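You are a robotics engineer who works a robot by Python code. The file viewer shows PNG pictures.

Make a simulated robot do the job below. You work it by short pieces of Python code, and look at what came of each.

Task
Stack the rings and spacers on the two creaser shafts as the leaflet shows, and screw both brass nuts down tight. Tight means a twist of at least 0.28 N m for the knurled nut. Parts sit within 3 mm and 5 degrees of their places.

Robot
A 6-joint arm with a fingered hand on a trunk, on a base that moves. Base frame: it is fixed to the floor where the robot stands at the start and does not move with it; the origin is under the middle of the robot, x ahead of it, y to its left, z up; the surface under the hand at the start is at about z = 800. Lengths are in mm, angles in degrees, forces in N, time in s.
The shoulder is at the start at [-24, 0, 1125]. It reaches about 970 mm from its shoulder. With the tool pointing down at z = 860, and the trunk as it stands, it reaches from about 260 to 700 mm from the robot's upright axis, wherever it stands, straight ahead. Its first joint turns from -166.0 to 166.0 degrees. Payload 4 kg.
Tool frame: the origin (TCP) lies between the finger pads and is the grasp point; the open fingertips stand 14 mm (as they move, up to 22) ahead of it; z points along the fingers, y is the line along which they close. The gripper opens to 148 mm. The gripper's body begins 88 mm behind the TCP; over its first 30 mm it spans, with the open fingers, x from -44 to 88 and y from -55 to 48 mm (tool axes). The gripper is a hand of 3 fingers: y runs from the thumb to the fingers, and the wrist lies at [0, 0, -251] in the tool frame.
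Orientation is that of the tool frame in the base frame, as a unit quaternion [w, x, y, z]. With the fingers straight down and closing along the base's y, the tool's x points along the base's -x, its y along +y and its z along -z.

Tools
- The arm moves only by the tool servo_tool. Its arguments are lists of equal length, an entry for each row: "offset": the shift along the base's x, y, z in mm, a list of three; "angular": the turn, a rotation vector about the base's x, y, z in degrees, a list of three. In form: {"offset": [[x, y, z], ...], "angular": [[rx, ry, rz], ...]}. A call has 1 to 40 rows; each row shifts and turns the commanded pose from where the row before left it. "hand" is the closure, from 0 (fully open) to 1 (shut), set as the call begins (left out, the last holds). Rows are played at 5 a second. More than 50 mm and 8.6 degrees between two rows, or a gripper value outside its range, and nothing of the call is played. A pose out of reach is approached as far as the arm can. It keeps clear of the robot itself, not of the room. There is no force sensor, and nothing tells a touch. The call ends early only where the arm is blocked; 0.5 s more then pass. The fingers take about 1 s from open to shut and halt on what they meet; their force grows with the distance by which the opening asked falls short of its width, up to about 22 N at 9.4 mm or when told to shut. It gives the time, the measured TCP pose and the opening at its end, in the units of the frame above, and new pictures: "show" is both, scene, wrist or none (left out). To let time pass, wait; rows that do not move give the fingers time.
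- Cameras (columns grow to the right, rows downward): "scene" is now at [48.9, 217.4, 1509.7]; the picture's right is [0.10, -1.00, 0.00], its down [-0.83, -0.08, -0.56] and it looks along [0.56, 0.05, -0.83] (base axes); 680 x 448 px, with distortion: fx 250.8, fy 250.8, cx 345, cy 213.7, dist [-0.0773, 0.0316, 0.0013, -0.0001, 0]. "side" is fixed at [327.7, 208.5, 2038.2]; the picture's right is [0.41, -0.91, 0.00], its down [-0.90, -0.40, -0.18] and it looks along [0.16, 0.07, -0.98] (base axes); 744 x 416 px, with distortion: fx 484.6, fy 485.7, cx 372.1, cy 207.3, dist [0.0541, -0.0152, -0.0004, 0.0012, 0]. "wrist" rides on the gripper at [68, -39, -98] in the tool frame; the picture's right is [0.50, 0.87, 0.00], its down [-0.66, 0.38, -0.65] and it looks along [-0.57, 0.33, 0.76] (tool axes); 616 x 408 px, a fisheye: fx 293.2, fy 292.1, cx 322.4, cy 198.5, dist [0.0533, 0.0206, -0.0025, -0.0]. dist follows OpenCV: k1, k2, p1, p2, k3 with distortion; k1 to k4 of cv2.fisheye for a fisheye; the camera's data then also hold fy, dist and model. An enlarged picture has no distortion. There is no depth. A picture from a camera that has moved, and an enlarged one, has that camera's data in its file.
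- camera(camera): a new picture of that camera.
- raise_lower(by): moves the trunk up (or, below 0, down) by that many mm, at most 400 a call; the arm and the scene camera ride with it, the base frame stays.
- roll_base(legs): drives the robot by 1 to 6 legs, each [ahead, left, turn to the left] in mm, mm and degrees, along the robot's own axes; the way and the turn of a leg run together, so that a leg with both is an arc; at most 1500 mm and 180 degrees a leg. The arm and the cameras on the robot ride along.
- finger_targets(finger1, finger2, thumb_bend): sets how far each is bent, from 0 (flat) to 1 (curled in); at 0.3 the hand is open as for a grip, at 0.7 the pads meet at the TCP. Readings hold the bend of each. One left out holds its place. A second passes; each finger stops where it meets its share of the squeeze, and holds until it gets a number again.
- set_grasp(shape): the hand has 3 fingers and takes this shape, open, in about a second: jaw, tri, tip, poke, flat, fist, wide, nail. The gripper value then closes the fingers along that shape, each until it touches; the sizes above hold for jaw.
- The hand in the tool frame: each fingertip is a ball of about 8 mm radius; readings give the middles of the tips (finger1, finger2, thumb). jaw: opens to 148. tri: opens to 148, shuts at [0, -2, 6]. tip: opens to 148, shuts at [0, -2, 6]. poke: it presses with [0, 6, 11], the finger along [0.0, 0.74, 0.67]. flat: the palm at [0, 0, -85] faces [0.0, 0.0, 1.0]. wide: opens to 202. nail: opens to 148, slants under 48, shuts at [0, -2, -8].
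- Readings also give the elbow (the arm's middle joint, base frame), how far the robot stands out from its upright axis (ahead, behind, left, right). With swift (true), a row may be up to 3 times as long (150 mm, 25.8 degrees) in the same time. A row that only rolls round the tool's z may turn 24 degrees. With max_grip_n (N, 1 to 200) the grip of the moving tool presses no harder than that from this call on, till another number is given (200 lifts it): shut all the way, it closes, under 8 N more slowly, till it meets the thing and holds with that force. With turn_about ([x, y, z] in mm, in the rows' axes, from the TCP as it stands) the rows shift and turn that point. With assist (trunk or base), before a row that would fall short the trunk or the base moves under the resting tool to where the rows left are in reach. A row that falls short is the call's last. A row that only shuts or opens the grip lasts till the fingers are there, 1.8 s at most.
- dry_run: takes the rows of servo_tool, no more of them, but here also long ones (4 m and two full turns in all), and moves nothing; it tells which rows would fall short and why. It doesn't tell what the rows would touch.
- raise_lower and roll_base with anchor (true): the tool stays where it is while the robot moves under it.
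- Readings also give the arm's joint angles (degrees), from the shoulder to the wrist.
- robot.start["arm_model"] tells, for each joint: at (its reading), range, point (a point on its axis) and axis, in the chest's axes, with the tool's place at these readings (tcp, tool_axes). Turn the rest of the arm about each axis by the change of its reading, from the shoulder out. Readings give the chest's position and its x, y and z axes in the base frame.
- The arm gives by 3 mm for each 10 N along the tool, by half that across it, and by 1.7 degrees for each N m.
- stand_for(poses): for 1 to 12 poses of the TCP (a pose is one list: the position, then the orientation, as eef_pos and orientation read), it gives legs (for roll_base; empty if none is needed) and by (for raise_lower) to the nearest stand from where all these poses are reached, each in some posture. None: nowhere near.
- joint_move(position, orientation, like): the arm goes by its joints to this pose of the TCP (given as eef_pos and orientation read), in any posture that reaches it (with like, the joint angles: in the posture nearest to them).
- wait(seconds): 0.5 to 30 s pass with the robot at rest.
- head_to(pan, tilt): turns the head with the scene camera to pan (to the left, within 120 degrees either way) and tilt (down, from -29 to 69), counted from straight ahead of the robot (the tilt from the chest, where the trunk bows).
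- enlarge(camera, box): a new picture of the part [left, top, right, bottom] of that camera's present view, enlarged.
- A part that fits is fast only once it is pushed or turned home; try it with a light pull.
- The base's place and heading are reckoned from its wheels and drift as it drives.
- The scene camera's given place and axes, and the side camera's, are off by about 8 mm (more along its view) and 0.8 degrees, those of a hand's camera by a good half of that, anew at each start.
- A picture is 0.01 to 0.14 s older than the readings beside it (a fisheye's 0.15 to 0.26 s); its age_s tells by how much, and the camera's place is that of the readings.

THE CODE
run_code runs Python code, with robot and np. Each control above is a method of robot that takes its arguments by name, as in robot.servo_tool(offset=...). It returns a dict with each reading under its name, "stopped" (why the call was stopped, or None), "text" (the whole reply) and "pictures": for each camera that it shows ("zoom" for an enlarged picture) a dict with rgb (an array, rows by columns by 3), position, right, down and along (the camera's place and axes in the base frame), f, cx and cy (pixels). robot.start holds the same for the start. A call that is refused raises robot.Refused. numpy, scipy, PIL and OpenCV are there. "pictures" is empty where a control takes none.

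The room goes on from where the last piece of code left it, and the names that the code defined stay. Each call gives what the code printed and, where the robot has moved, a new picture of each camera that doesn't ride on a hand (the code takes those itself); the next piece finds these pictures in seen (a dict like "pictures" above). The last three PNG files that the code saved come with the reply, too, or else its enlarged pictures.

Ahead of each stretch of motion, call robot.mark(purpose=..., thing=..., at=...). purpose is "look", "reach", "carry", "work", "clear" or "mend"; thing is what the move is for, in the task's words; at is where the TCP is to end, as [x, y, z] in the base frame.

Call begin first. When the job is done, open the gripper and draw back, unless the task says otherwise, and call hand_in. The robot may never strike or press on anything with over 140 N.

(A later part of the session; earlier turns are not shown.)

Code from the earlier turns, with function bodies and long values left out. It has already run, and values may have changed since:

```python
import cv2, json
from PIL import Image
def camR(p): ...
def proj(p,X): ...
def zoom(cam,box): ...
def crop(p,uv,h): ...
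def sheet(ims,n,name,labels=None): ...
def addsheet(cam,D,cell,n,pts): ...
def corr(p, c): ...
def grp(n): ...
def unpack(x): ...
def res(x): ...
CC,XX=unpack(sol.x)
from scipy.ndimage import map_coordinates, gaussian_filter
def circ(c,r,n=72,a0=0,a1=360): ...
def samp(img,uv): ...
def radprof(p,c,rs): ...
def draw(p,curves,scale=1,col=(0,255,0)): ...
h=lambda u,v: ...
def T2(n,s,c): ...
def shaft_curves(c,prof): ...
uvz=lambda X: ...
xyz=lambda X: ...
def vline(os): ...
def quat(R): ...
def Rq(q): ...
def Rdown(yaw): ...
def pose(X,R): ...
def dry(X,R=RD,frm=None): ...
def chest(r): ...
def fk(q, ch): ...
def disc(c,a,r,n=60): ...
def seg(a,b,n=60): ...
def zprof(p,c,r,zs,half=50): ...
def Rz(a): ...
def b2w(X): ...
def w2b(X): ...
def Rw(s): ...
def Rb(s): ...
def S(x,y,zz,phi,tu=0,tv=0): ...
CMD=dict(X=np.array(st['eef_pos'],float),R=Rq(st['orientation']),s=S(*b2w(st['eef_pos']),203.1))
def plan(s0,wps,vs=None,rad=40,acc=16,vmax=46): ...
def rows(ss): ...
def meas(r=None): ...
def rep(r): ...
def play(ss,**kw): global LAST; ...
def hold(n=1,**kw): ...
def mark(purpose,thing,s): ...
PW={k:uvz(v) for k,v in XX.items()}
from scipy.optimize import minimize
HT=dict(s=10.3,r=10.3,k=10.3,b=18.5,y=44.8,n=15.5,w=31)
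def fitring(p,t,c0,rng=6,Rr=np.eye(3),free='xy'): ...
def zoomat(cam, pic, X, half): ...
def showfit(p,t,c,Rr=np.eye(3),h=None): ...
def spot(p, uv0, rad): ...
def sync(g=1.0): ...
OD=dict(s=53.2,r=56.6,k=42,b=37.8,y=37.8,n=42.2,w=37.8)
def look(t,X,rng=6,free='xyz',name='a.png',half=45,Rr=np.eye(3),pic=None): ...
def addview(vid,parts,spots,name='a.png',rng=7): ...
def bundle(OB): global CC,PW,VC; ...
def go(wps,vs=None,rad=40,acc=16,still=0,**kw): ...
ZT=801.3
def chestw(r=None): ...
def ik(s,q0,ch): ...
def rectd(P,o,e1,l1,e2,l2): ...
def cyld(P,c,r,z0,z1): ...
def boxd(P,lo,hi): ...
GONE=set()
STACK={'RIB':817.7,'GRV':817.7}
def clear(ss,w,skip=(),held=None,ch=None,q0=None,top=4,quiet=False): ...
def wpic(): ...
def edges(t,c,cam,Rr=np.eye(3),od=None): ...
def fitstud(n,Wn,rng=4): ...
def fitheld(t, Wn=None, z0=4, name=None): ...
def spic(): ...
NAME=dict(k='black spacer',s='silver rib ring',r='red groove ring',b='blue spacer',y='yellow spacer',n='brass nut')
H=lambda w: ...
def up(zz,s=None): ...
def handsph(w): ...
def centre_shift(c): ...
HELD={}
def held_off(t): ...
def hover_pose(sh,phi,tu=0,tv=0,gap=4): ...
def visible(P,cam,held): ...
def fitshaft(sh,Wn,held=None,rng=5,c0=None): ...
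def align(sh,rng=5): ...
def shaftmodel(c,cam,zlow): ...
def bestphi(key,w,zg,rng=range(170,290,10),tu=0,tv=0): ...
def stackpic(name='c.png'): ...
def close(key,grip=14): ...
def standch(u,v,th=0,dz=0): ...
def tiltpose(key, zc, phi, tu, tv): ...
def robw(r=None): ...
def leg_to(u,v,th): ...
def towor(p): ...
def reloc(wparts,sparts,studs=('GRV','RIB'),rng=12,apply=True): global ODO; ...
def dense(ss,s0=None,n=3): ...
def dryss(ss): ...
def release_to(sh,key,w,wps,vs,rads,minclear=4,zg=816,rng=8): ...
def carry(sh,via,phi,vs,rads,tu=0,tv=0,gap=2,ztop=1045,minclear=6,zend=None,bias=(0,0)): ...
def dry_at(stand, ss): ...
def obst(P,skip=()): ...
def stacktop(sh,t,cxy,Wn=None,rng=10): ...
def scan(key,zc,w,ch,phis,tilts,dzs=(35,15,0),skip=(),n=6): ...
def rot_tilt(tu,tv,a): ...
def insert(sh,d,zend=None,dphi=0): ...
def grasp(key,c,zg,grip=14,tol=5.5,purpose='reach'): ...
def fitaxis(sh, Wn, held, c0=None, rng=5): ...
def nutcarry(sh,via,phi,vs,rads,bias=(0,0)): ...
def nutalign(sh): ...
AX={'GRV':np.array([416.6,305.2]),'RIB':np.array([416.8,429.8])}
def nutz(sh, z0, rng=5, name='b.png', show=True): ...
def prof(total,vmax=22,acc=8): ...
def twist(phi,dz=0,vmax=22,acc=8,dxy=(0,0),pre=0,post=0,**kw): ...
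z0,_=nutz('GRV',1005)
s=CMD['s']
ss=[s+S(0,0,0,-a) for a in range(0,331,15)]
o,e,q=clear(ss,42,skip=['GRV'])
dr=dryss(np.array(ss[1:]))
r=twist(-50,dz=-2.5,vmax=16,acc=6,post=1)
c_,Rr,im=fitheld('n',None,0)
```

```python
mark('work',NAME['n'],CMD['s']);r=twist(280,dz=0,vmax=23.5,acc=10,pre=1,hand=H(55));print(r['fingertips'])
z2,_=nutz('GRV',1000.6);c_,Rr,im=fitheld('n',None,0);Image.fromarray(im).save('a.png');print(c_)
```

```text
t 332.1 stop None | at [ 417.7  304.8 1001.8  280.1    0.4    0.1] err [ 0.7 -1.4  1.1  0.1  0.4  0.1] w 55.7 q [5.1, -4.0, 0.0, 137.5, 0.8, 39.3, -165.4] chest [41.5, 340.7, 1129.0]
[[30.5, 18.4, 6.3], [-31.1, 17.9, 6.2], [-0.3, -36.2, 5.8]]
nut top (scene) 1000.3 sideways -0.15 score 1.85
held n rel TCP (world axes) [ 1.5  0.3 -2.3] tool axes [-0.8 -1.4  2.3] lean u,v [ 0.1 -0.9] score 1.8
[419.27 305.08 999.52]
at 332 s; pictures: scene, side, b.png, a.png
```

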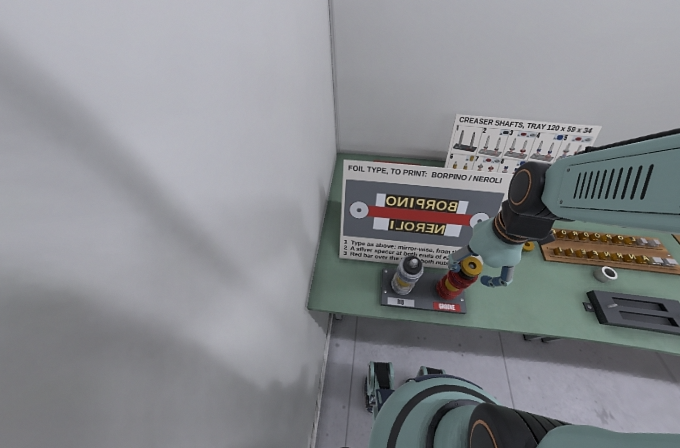

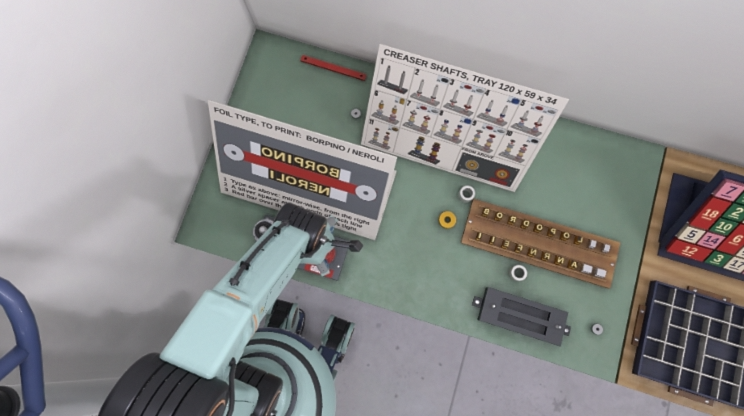

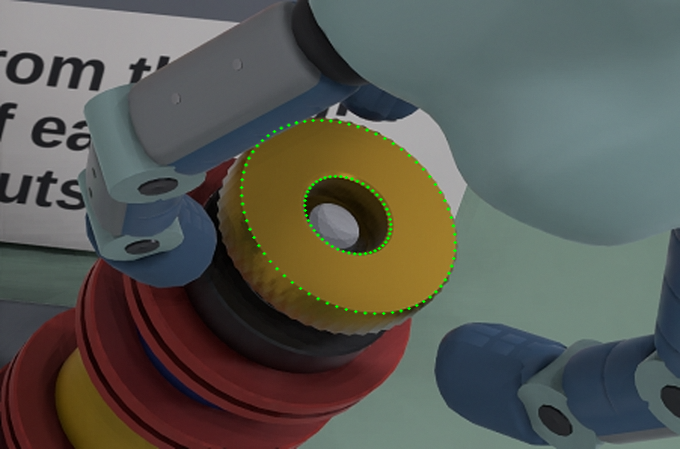

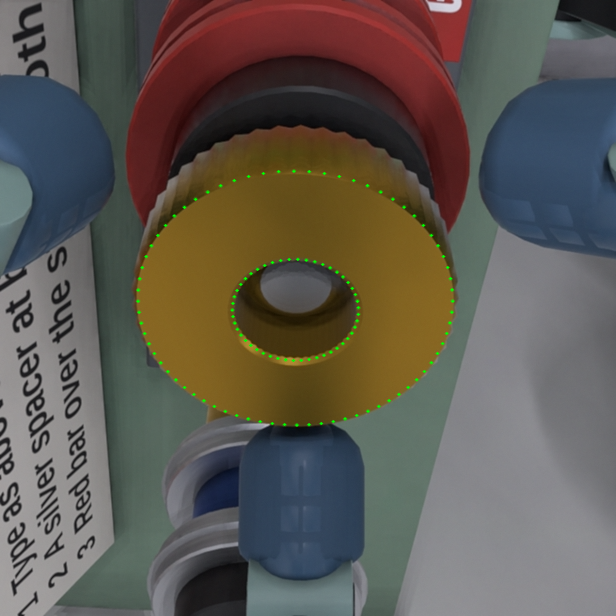

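```python
def stroke(sh,ztop,feed,phi0=280,phi1=-52,grip=14,vmax=23.5,rewind=True):
    # grip the knurl, turn clockwise, let go, wind back
    mark('work',NAME['n'],up(CMD['s'][2]-feed))
    r=twist(phi1,dz=-feed,vmax=vmax,acc=10,pre=1,hand=1.0,max_grip_n=grip);print(r['fingertips'])
    if rewind:
        r=twist(phi0,dz=0,vmax=23.5,acc=10,pre=1,hand=H(55));return nutz(sh,ztop-feed)[0]
z3=stroke('GRV',1000.3,2.3)
```

```text
t 336.5 stop None | at [418.4 304.7 998.2 -51.8  -0.2  -0.2] err [ 1.4 -1.5 -0.2  0.2 -0.2 -0.2] w 39.4 q [5.3, -3.9, 0.0, 138.0, 1.5, 38.2, 166.0] chest [41.8, 340.5, 1129.0]
[[21.9, 12.3, 5.2], [-22.5, 13.7, 5.1], [0.5, -25.6, 6.2]]
t 341.0 stop None | at [418.6 305.2 998.6 280.2   0.2  -0. ] err [ 1.6 -1.   0.2  0.2  0.2 -0. ] w 55.5 q [5.1, -3.7, 0.0, 137.7, 1.1, 38.6, -165.6] chest [41.6, 340.7, 1129.0]
nut top (scene) 998.3 sideways -0.15 score 1.95
at 341 s; pictures: scene, side, b.png
```

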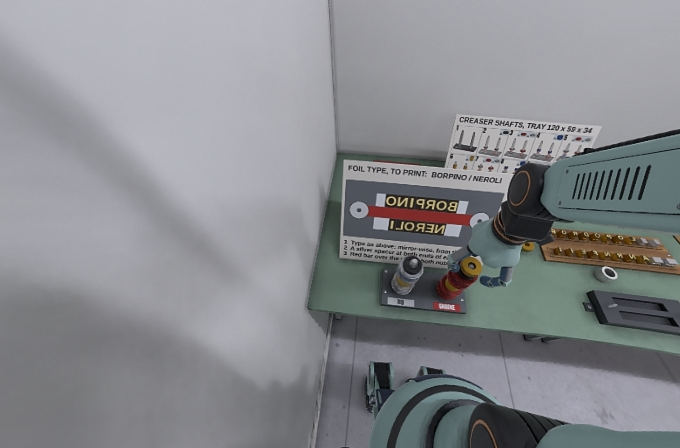

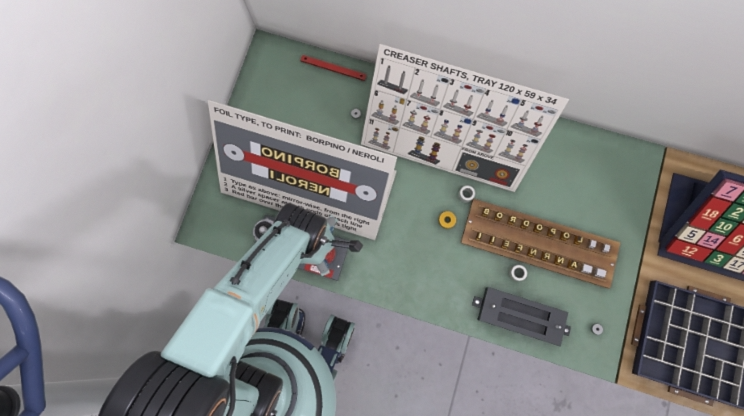

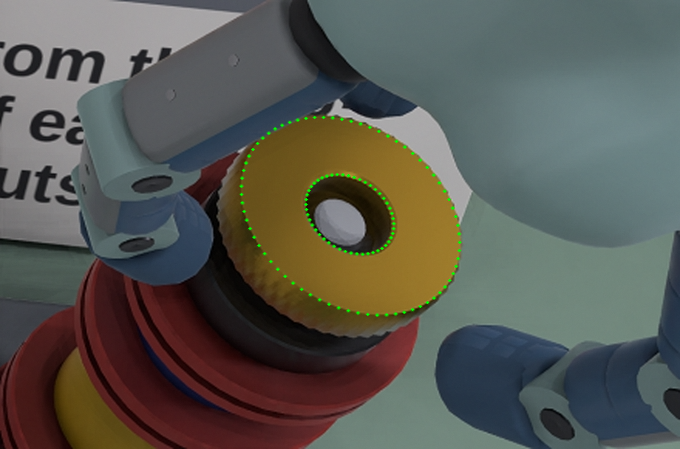

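```python
zs=[z3]
for i in range(3):
    zs.append(stroke('GRV',zs[-1],1.85))
    if not 1.2<zs[-2]-zs[-1]<2.8: print('unexpected advance');break
print(np.round(zs,2))
Image.fromarray(zoomat('wrist',wpic(),[417,305,985],40)['rgb']).save('a.png')
```

```text
t 345.7 stop None | at [417.1 305.9 996.1 -52.2   0.2  -0.1] err [ 0.1 -0.4 -0.5 -0.2  0.2 -0.1] w 39.8 q [5.1, -3.3, 0.0, 137.7, 1.2, 38.2, 166.6] chest [40.2, 339.4, 1129.6]
[[23.2, 12.8, 5.2], [-23.3, 13.5, 5.0], [0.4, -26.5, 5.0]]
t 350.1 stop None | at [417.4 306.1 996.3 280.3  -0.1  -0.2] err [ 0.4 -0.1 -0.3  0.3 -0.1 -0.2] w 56.8 q [5.2, -3.5, 0.0, 137.9, 1.4, 38.0, -165.9] chest [40.4, 339.5, 1129.6]
nut top (scene) 996.45 sideways -0.15 score 1.97
t 354.9 stop None | at [417.9 305.7 995.  -52.1  -0.1  -0.1] err [ 0.9 -0.5  0.3 -0.1 -0.1 -0.1] w 39.9 q [5.4, -3.3, 0.0, 138.1, 1.4, 37.6, 166.3] chest [40.5, 339.9, 1129.6]
[[22.7, 12.7, 4.7], [-24.4, 12.5, 5.4], [-0.1, -26.7, 5.0]]
t 359.6 stop None | at [416.7 304.8 994.4 280.2   0.3  -0.1] err [-0.3 -1.4 -0.3  0.2  0.3 -0.1] w 56.6 q [5.4, -3.3, 0.0, 138.1, 1.3, 37.9, -166.0] chest [40.5, 339.5, 1129.6]
nut top (scene) 994.6 sideways -0.15 score 1.86
t 364.1 stop None | at [418.1 305.7 993.2 -51.8   0.   -0.2] err [ 1.1 -0.6  0.4  0.2  0.  -0.2] w 38.7 q [5.4, -3.1, 0.0, 138.3, 1.5, 37.2, 165.7] chest [40.5, 339.5, 1129.6]
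[[22.0, 12.9, 4.7], [-24.3, 14.0, 5.9], [0.1, -26.6, 6.7]]
t 368.6 stop None | at [416.4 305.7 993.8 280.2   0.2  -0. ] err [-0.6 -0.6  0.9  0.2  0.2 -0. ] w 55.1 q [5.2, -3.2, 0.0, 138.1, 1.1, 37.6, -165.8] chest [40.4, 339.5, 1129.6]
nut top (scene) 992.75 sideways -0.15 score 1.82
[998.3  996.45 994.6  992.75]
at 369 s; pictures: scene, side, b.png, a.png
```

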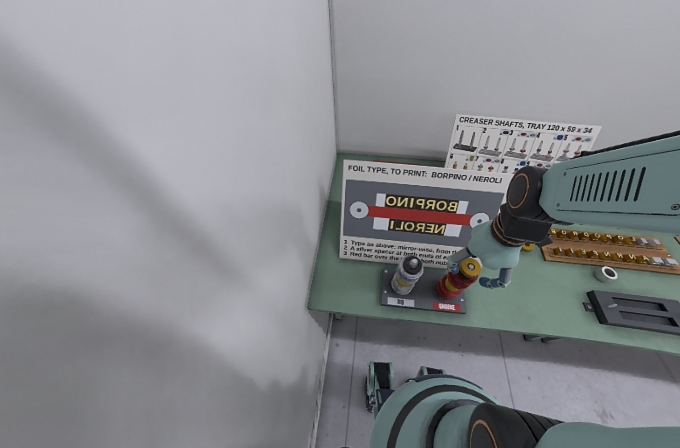

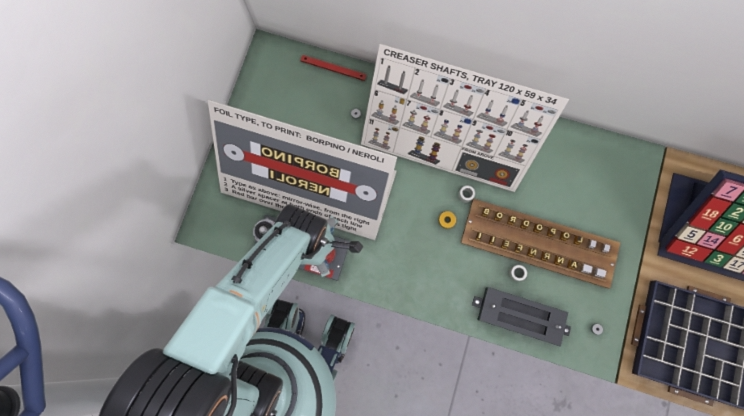

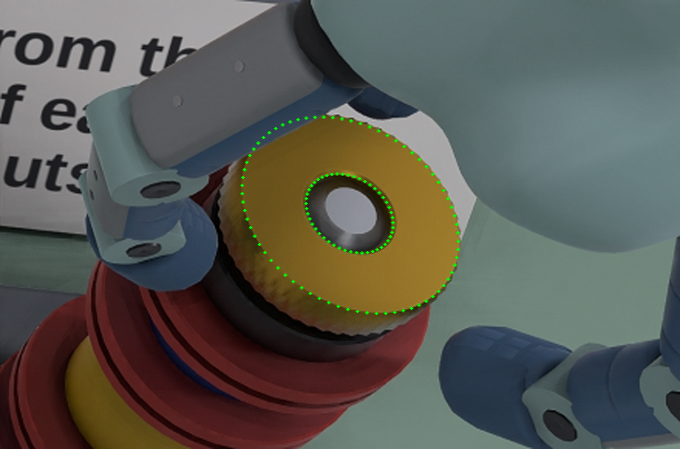

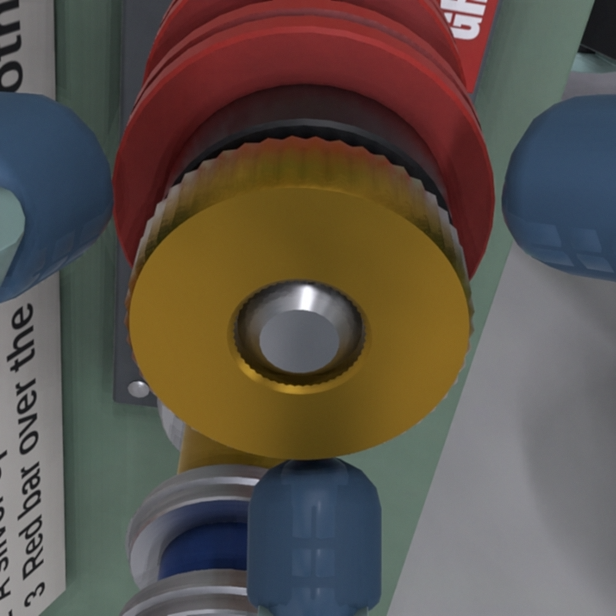

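```python
mark('work',NAME['n'],up(CMD['s'][2]-1.8))
r=twist(-52,dz=-1.8,vmax=20,acc=8,pre=1,post=1,hand=1.0,max_grip_n=22);print(r['fingertips']);print(r['text'])
z,_=nutz('GRV',991)
Image.fromarray(zoomat('wrist',wpic(),[417,305,985],40)['rgb']).save('a.png')
```

```text
t 373.7 stop None | at [425.3 302.7 993.1 -52.5  -0.6   0.2] err [ 8.3 -3.5  2.  -0.5 -0.6  0.2] w 1.2 q [5.6, -2.7, 0.0, 137.7, 1.1, 36.7, 166.7] chest [43.4, 338.8, 1129.8]
[[4.5, -15.1, -4.7], [11.2, 0.6, -6.6], [0.2, -19.4, 7.2]]
t: 373.7
eef_pos: [384.8, 355.2, 993.1]
orientation: [-0.003, 0.789, -0.614, 0.005]
gripper_width: 1.2
shape: jaw
bend: [0.77, 0.8, 0.35]
fingertips: [[4.5, -15.1, -4.7], [11.2, 0.6, -6.6], [0.2, -19.4, 7.2]]
joint angles: [5.6, -2.7, 0.0, 137.7, 1.1, 36.7, 166.7]
elbow: [140.7, 349.8, 1495.0]
joints allow a turn about the tool's z of: [0.0, -340.0]
trunk travel left (down, up): [-275.0, 42.0]
robot x, y, heading: [100.5, 349.2, 7.3]
stands out: [357.0, 276.0, 332.0, 260.0]
chest position: [43.4, 338.8, 1129.8]
chest axes: [[0.9831, 0.1248, -0.1342], [-0.1258, 0.9921, 0.0011], [0.1333, 0.0158, 0.9909]]
head pan, tilt: [5.5, 56.0]
nut top (scene) 992.2 sideways -0.3 score 0.99
at 374 s; pictures: scene, side, b.png, a.png
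```

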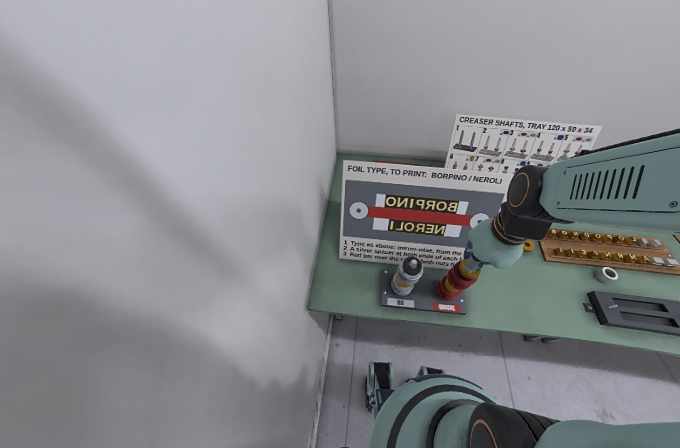

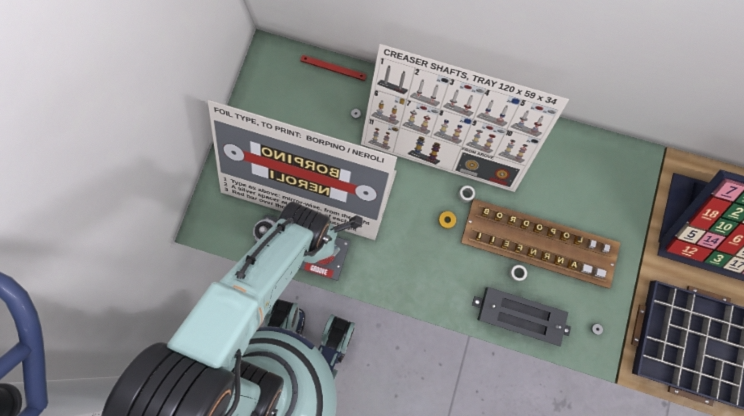

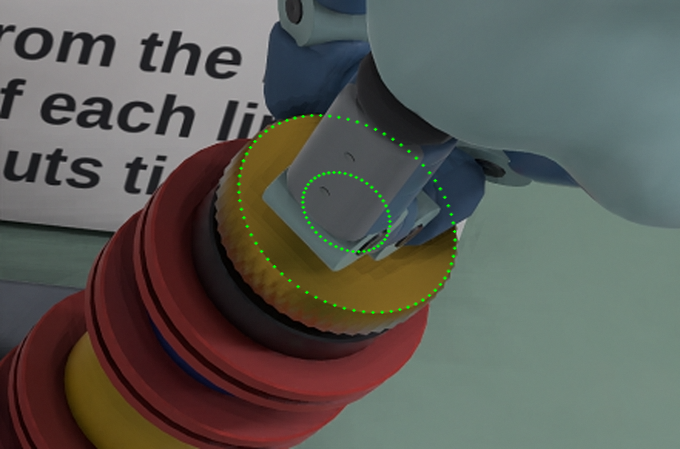

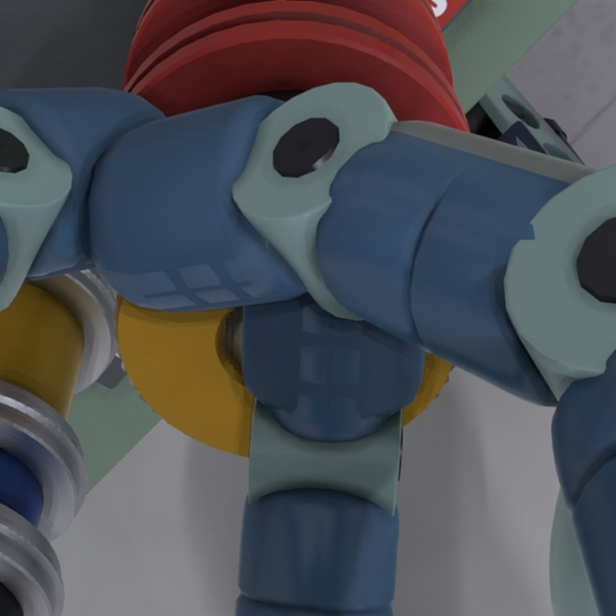

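```python
s=CMD['s'].copy();mark('mend',NAME['n'],up(s[2]+13))
r=play([up(s[2]+d) for d in(4,9,13,13,13,13)],hand=H(58));print(r['fingertips'])
z,_=nutz('GRV',992)
Image.fromarray(zoomat('wrist',wpic(),[417,305,985],40)['rgb']).save('a.png');stackpic('c.png')
```

```text
t 375.2 stop None | at [ 418.3  305.9 1004.6  -52.1    0.2    0.2] err [ 1.2 -0.3  0.5 -0.1  0.2  0.2] w 58.6 q [5.2, -4.5, 0.0, 137.2, 0.9, 39.9, 166.7] chest [41.6, 340.9, 1130.3]
[[32.6, 18.1, 6.1], [-32.3, 19.1, 7.2], [-0.9, -37.4, 6.0]]
nut top (scene) 992.3 sideways -0.3 score 0.98
at 375 s; pictures: scene, side, b.png, a.png, c.png
```

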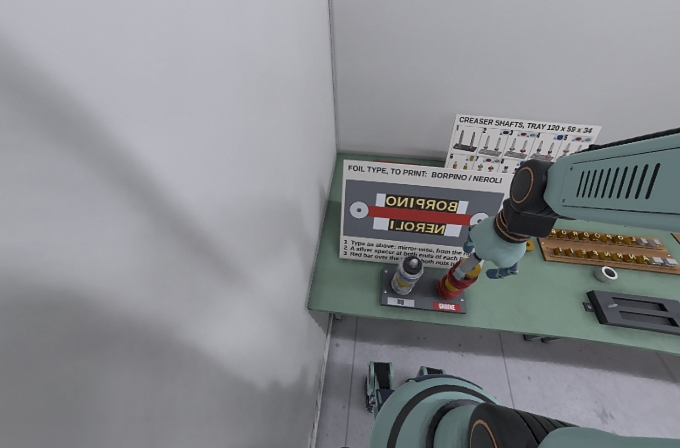

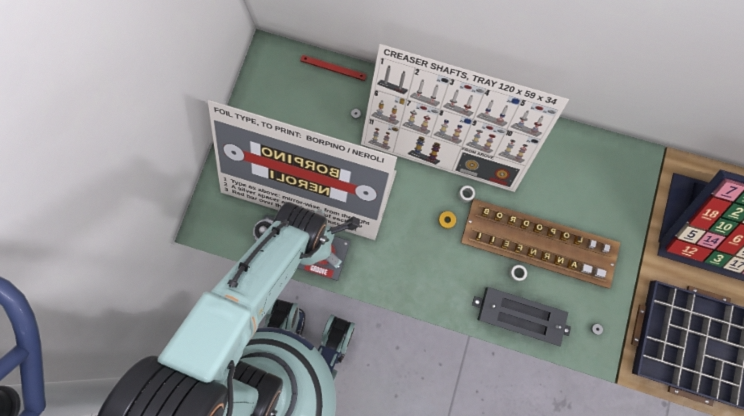

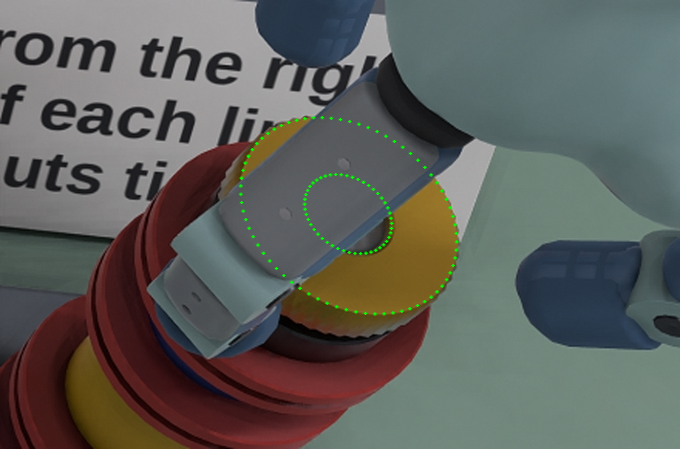

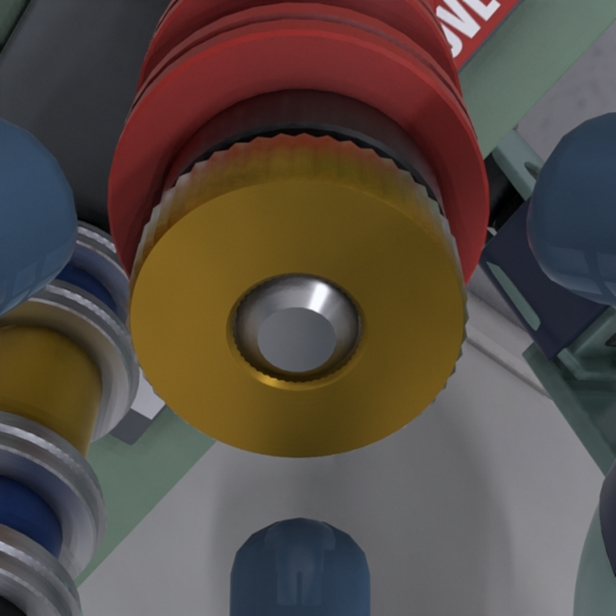

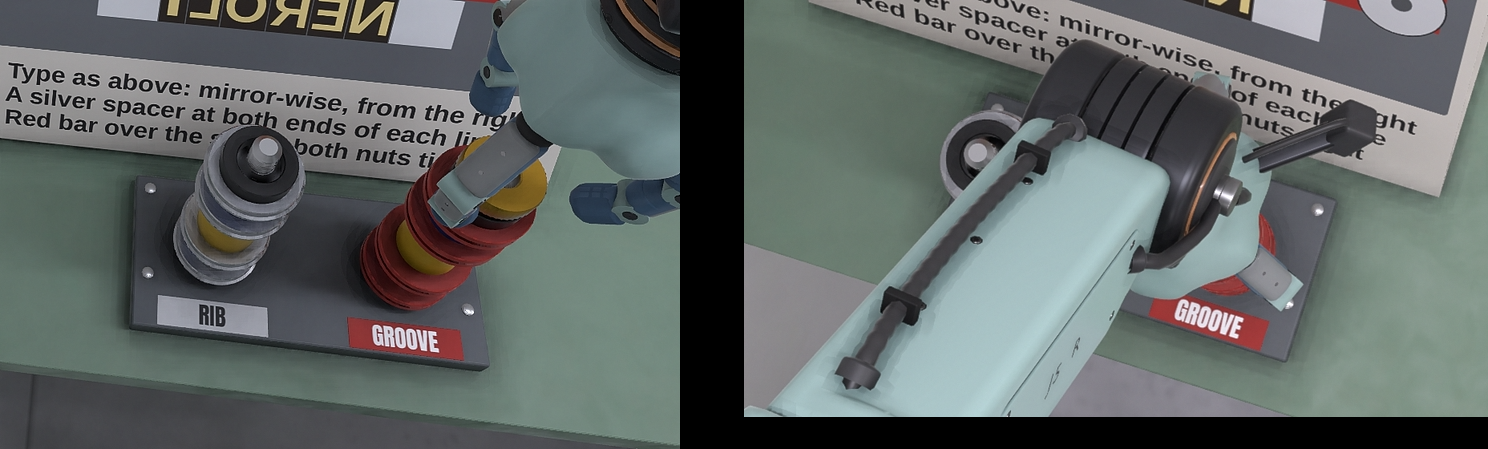

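```python
s0=CMD['s'].copy();mark('work',NAME['n'],up(990.3))
ss=[s0+S(0,0,(990.3-s0[2])*t,(48-s0[3])*t) for t in prof(100,8.2,4)]
ss=[s0+S(0,0,(990.3-s0[2])*t,(48-s0[3])*t) for t in prof(100,20,8)]
try: r=play(ss)
except robot.Refused as e:
    print(e);r=go([S(s0[0],s0[1],990.3,48)])
r=hold(2,hand=1.0,max_grip_n=22);print(r['fingertips'],r['bend'])
T0=dict(r=r,s=CMD['s'].copy(),w=zoomat('wrist',wpic(),[417,305,987],30),c=zoomat('scene',spic(),[416.6,305.2,987],30))
z,_=nutz('GRV',992);Image.fromarray(T0['w']['rgb']).save('a.png')
```

```text
row 2 steps farther than a row can; nothing moved
t 378.6 stop None | at [417.7 304.4 991.5  48.2  -0.   -0. ] err [ 0.7 -1.8  1.2  0.2 -0.  -0. ] w 58.3 q [5.3, -2.8, 0.0, 138.3, 1.1, 37.0, 66.3] chest [41.6, 340.9, 1130.3]
t 380.1 stop None | at [417.6 305.8 991.   48.2  -0.   -0. ] err [ 0.6 -0.4  0.7  0.2 -0.  -0. ] w 38.4 q [5.2, -2.7, 0.0, 138.3, 1.0, 36.9, 66.3] chest [41.8, 341.0, 1130.3]
[[22.1, 12.5, 6.1], [-21.0, 13.0, 4.6], [0.3, -27.9, 5.7]] [0.61, 0.61, 0.59]
nut top (scene) 992.1 sideways -0.0 score 1.62
at 380 s; pictures: scene, side, b.png, a.png
```

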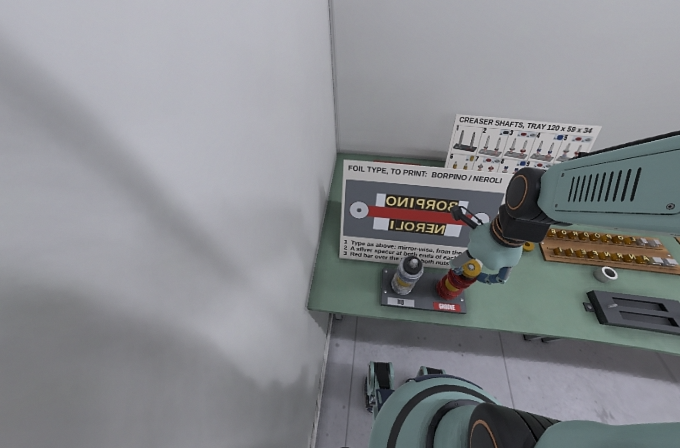

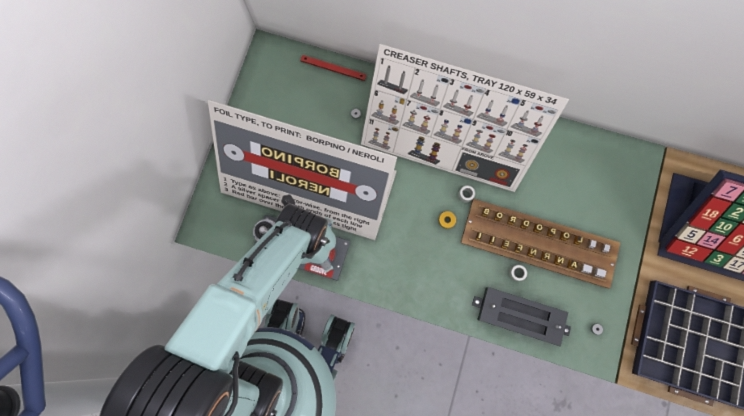

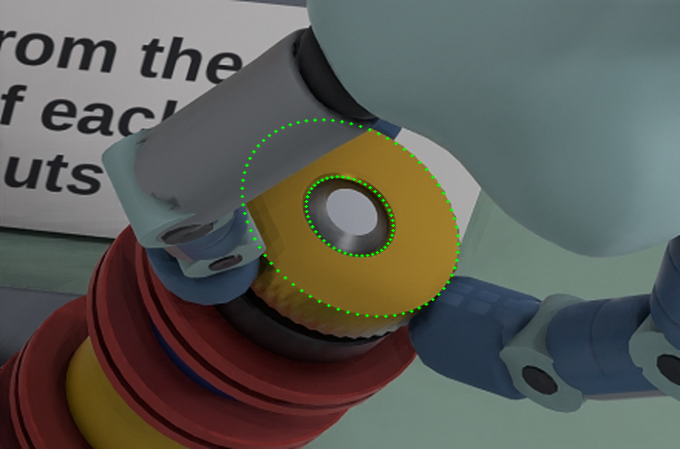

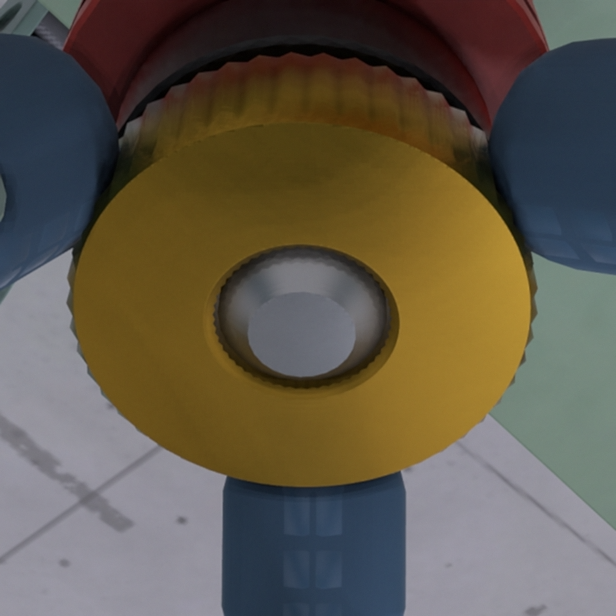

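```python
s0=CMD['s'].copy();mark('work',NAME['n'],s0)
r=play([s0+S(0,0,0,-a) for a in(4,8,10,10)]);print(r['fingertips'],r['bend'],r['orientation'])
T1=dict(r=r,s=CMD['s'].copy(),w=zoomat('wrist',wpic(),[417,305,987],30),c=zoomat('scene',spic(),[416.6,305.2,987],30))
def unroll(p,cam,cxy,a0,a1,z0=977,z1=993,r_=21.2):
    p=corr(p,CC[cam]);A=np.radians(np.linspace(a0,a1,900));Z=np.linspace(z1,z0,130)
    P=np.array([[cxy[0]+r_*np.cos(a),cxy[1]+r_*np.sin(a),z] for z in Z for a in A]);uv=proj(p,P).reshape(130,900,2).astype(np.float32)
    im=cv2.remap(p['rgb'],uv[...,0],uv[...,1],cv2.INTER_CUBIC);return np.clip(im.astype(float)*1.8,0,255).astype(np.uint8)
ims=[unroll(T['c'],'scene',AX['GRV'],120,210) for T in(T0,T1)]+[unroll(T['w'],'wrist',AX['GRV'],0,90) for T in(T0,T1)]
Image.fromarray(np.vstack(ims)).save('a.png');sheet([T0['w']['rgb'],T1['w']['rgb'],T0['c']['rgb'],T1['c']['rgb']],2,'b.png')
```

```text
t 381.2 stop None | at [416.9 304.9 991.4  38.7  -0.1  -0.1] err [-0.1 -1.3  1.1  0.7 -0.1 -0.1] w 37.9 q [5.2, -2.9, 0.0, 138.6, 1.2, 36.7, 75.6] chest [41.6, 340.7, 1130.3]
[[24.4, 11.0, 5.2], [-20.3, 14.7, 5.1], [0.1, -27.4, 5.1]] [0.6, 0.61, 0.59] [-0.001, 0.991, 0.134, 0.001]
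at 381 s; pictures: scene, side, a.png, b.png
```

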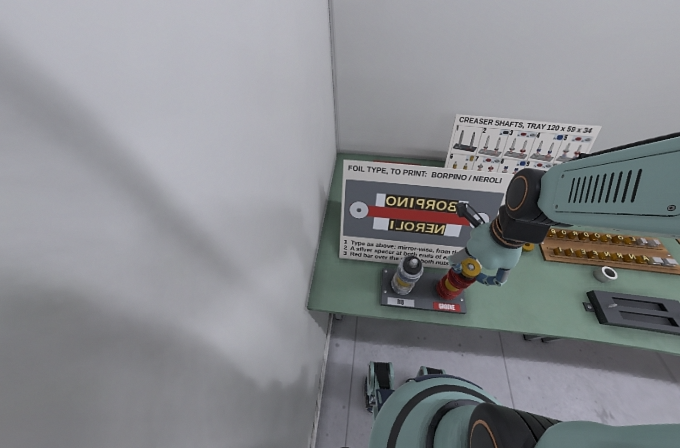

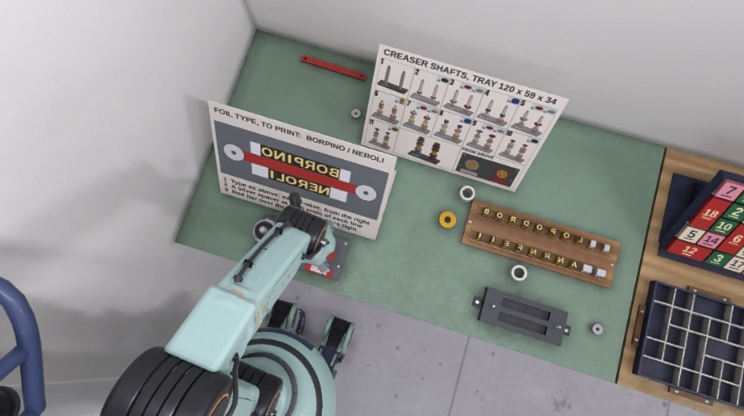

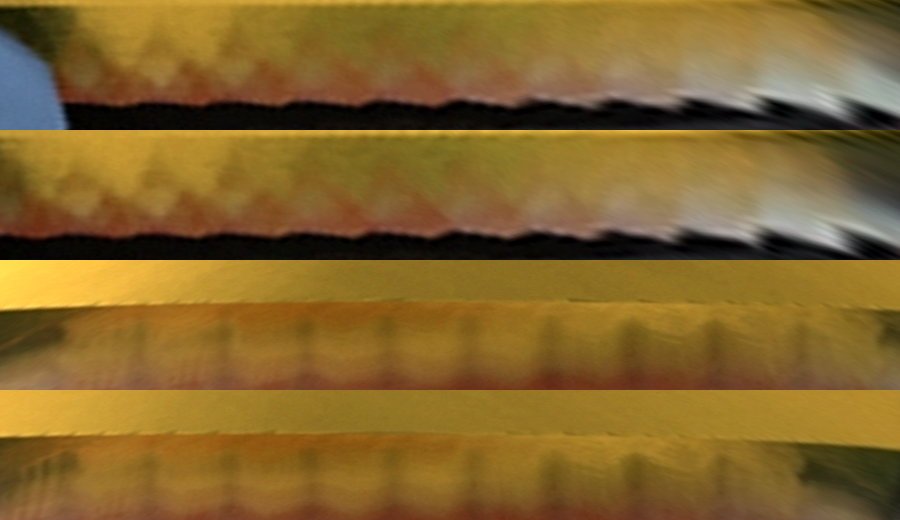

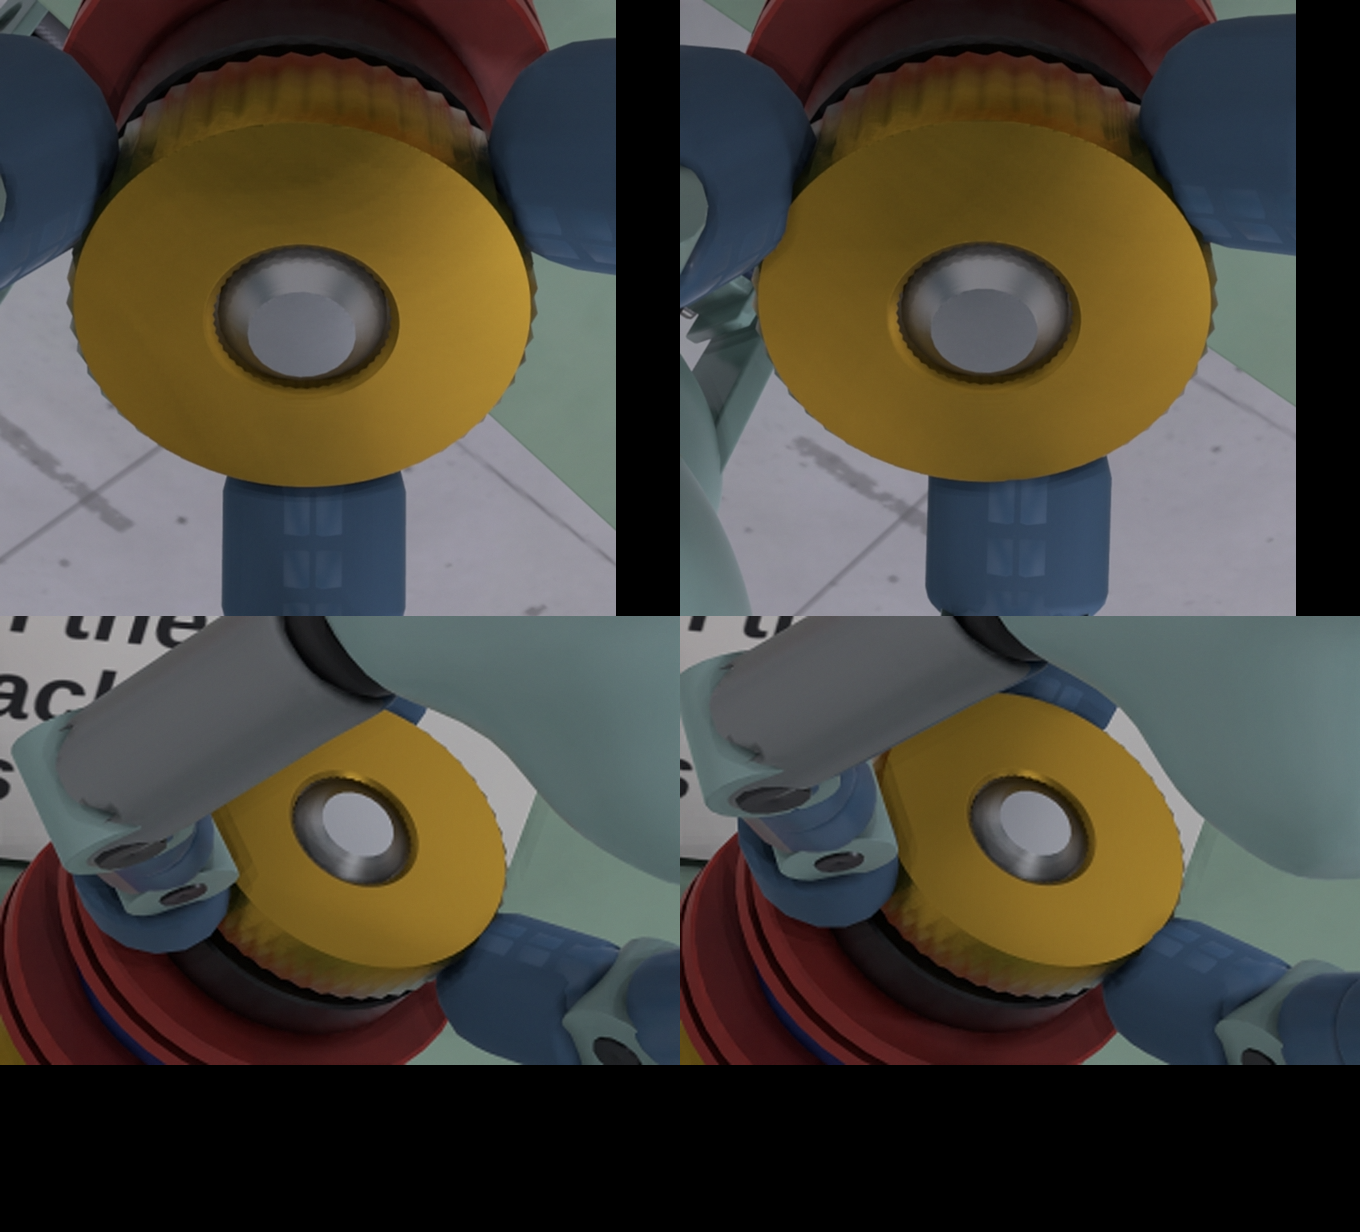

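```python
s0=CMD['s'].copy()
r=play([s0+S(0,0,0,-a) for a in(3,6,6)]);print(r['fingertips'],r['bend'],r['orientation'])
T2=dict(r=r,s=CMD['s'].copy(),w=zoomat('wrist',wpic(),[417,305,987],30),c=zoomat('scene',spic(),[416.6,305.2,987],30))
ims=[unroll(T['c'],'scene',AX['GRV'],120,210) for T in(T0,T1,T2)]+[unroll(T['w'],'wrist',AX['GRV'],0,90) for T in(T0,T1,T2)]
Image.fromarray(np.vstack(ims)).save('a.png');sheet([T2['w']['rgb'],T2['c']['rgb']],2,'b.png')
```

```text
t 382.2 stop None | at [416.8 305.  991.4  33.3  -0.3   0.1] err [-0.2 -1.2  1.1  1.3 -0.3  0.1] w 37.9 q [5.3, -3.0, 0.0, 138.7, 1.3, 36.4, 81.0] chest [41.6, 340.9, 1130.3]
[[25.5, 10.5, 6.4], [-19.1, 15.8, 5.3], [0.1, -27.4, 5.1]] [0.6, 0.62, 0.59] [0.001, 0.996, 0.087, 0.003]
at 382 s; pictures: scene, side, a.png, b.png
```

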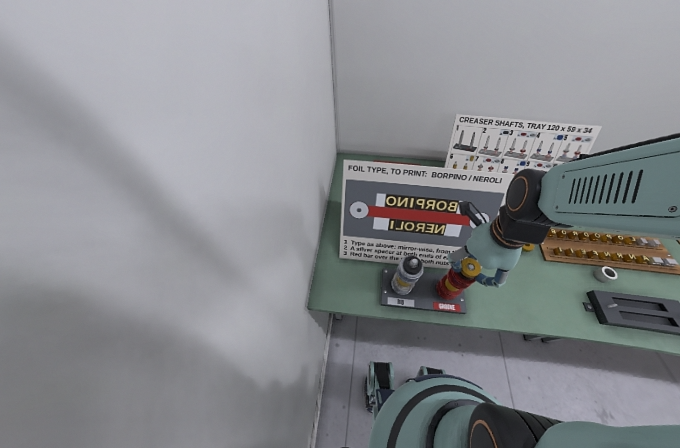

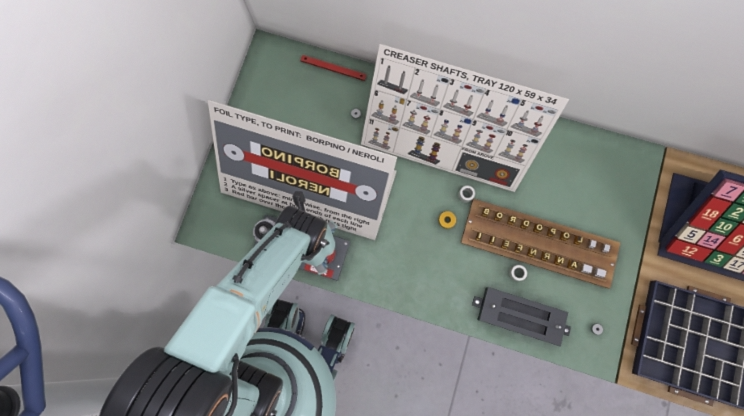

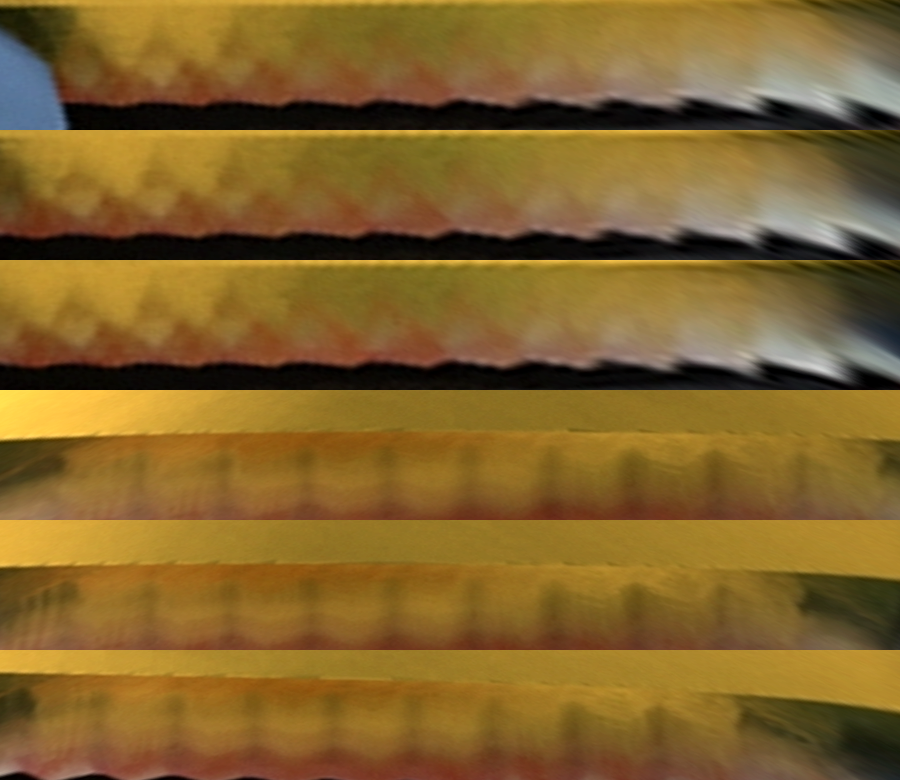

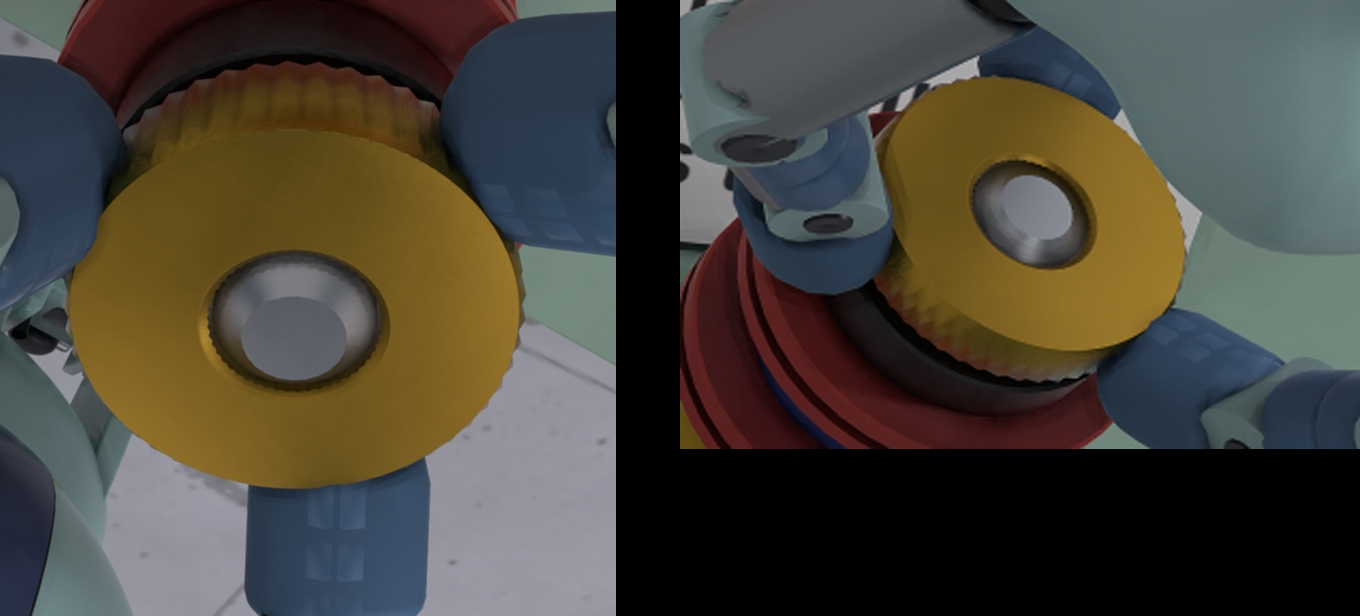

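```python
GONE.add('n2');STACK['GRV']=992.3
PW['n1']=np.array([592.6,31.2,817.8])
scan('n1',812,56,chestw(),range(125,165,5),[(0,0)],dzs=(60,35,15,0),n=8)
a=robot.enlarge(camera='side',box=[425,175,505,235])['pictures']['zoom']['rgb'];b=zoomat('scene',spic(),[600,10,810],90)['rgb'];sheet([a,b],2,'a.png')
```

```text
n1 (145, 0, 0, [('w1', (3.0, 'f150')), ('wood', (4.0, 'f150')), ('leaf', (74.0, 'f150'))], array([ 89., -62.]))
n1 (140, 0, 0, [('wood', (1.0, 'f150')), ('w1', (6.0, 'f150')), ('leaf', (77.0, 'f150'))], array([ 89., -57.]))
n1 (150, 0, 0, [('w1', (0.0, 'f150')), ('wood', (9.0, 'f150')), ('leaf', (72.0, 'f150'))], array([ 89., -67.]))
n1 (155, 0, 0, [('w1', (-2.0, 'f150')), ('wood', (5.0, 'f270')), ('leaf', (70.0, 'f150'))], array([ 89., -72.]))
n1 (160, 0, 0, [('w1', (-2.0, 'f150')), ('wood', (1.0, 'f270')), ('leaf', (68.0, 'f150'))], array([ 89., -77.]))
n1 (135, 0, 0, [('wood', (-3.0, 'f150')), ('w1', (10.0, 'f150')), ('foil', (80.0, 'cam'))], array([ 89., -52.]))
n1 (130, 0, 0, [('wood', (-6.0, 'f150')), ('w1', (15.0, 'f150')), ('foil', (75.0, 'cam'))], array([ 89., -47.]))
n1 (125, 0, 0, [('wood', (-8.0, 'f150')), ('w1', (20.0, 'f150')), ('foil', (70.0, 'cam'))], array([ 89., -42.]))
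at 382 s; pictures: a.png
```

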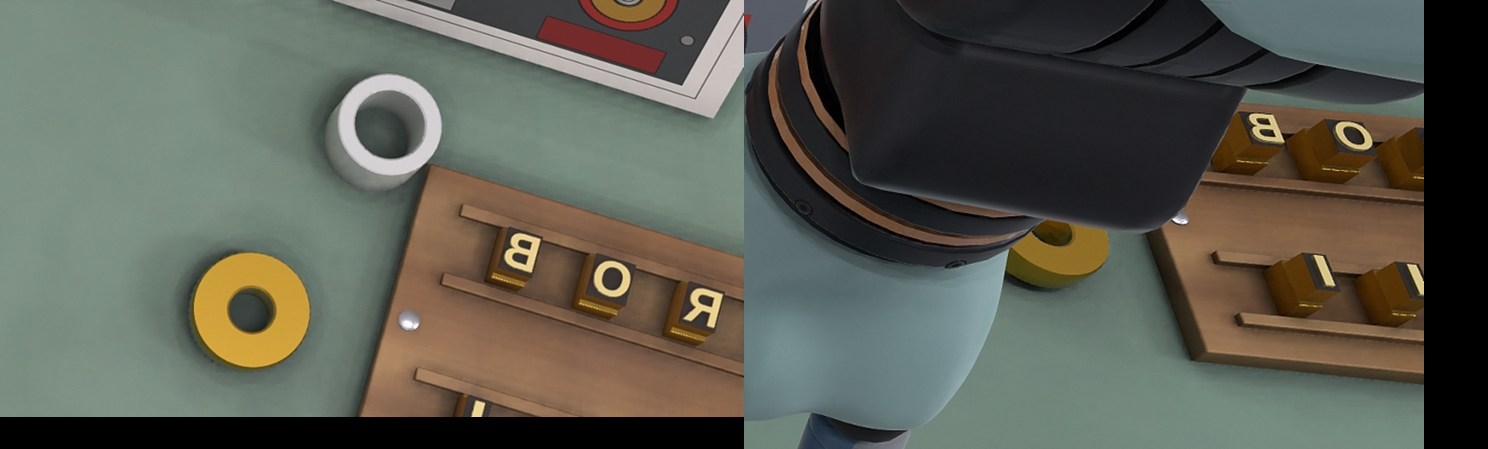

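```python
_obst=obst
def obst(P,skip=()):
    D=_obst(P,skip)
    if 'wood' in D: D['wood']=np.minimum.reduce([boxd(P,(548,-402,ZT-5),(666,-17,814)),boxd(P,(555,-395,ZT-5),(660,-30,820)),boxd(P,(560,-395,ZT-5),(655,-44,840))])
    return D
scan('n1',812,56,chestw(),range(115,150,5),[(0,0)],dzs=(60,35,15,0),n=8)
k=PW['n1']
wps=[up(1045),S(470,140,1040,85),S(k[0]-10,k[1]+10,950,128),S(k[0],k[1],851,132)]
ss=plan(CMD['s'],wps,[25,46,46,25],[30,70,45,0]);clear(dense(ss)[3:],56,top=6);print(dryss(ss),len(ss))
```

```text
n1 (135, 0, 0, [('wood', (8.0, 'f150')), ('w1', (10.0, 'f150')), ('foil', (80.0, 'cam'))], array([ 89., -52.]))
n1 (130, 0, 0, [('wood', (6.0, 'f150')), ('w1', (15.0, 'f150')), ('foil', (75.0, 'cam'))], array([ 89., -47.]))
n1 (140, 0, 0, [('w1', (6.0, 'f150')), ('wood', (10.0, 'f150')), ('leaf', (77.0, 'f150'))], array([ 89., -57.]))
n1 (125, 0, 0, [('wood', (4.0, 'f150')), ('w1', (20.0, 'f150')), ('foil', (70.0, 'cam'))], array([ 89., -42.]))
n1 (145, 0, 0, [('w1', (3.0, 'f150')), ('wood', (13.0, 'f150')), ('leaf', (74.0, 'f150'))], array([ 89., -62.]))
n1 (120, 0, 0, [('wood', (2.0, 'f150')), ('w1', (24.0, 'f150')), ('foil', (65.0, 'cam'))], array([ 89., -37.]))
n1 (115, 0, 0, [('wood', (1.0, 'f150')), ('w1', (29.0, 'f150')), ('foil', (61.0, 'cam'))], array([ 89., -32.]))
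clear [('GRV', (4.0, 'tip150')), ('n1', (22.0, 'tip270')), ('w1', (26.0, 'f150')), ('wood', (30.0, 'tip150')), ('foil', (52.0, 'f30')), ('RIB', (54.0, 'f270'))] ikerr 0.2 qend [ 32.  43.   0.  89.   6.  41. -48.] elbow range 89.0 137.0
every row is in reach 20
at 382 s; pictures: scene, side
```

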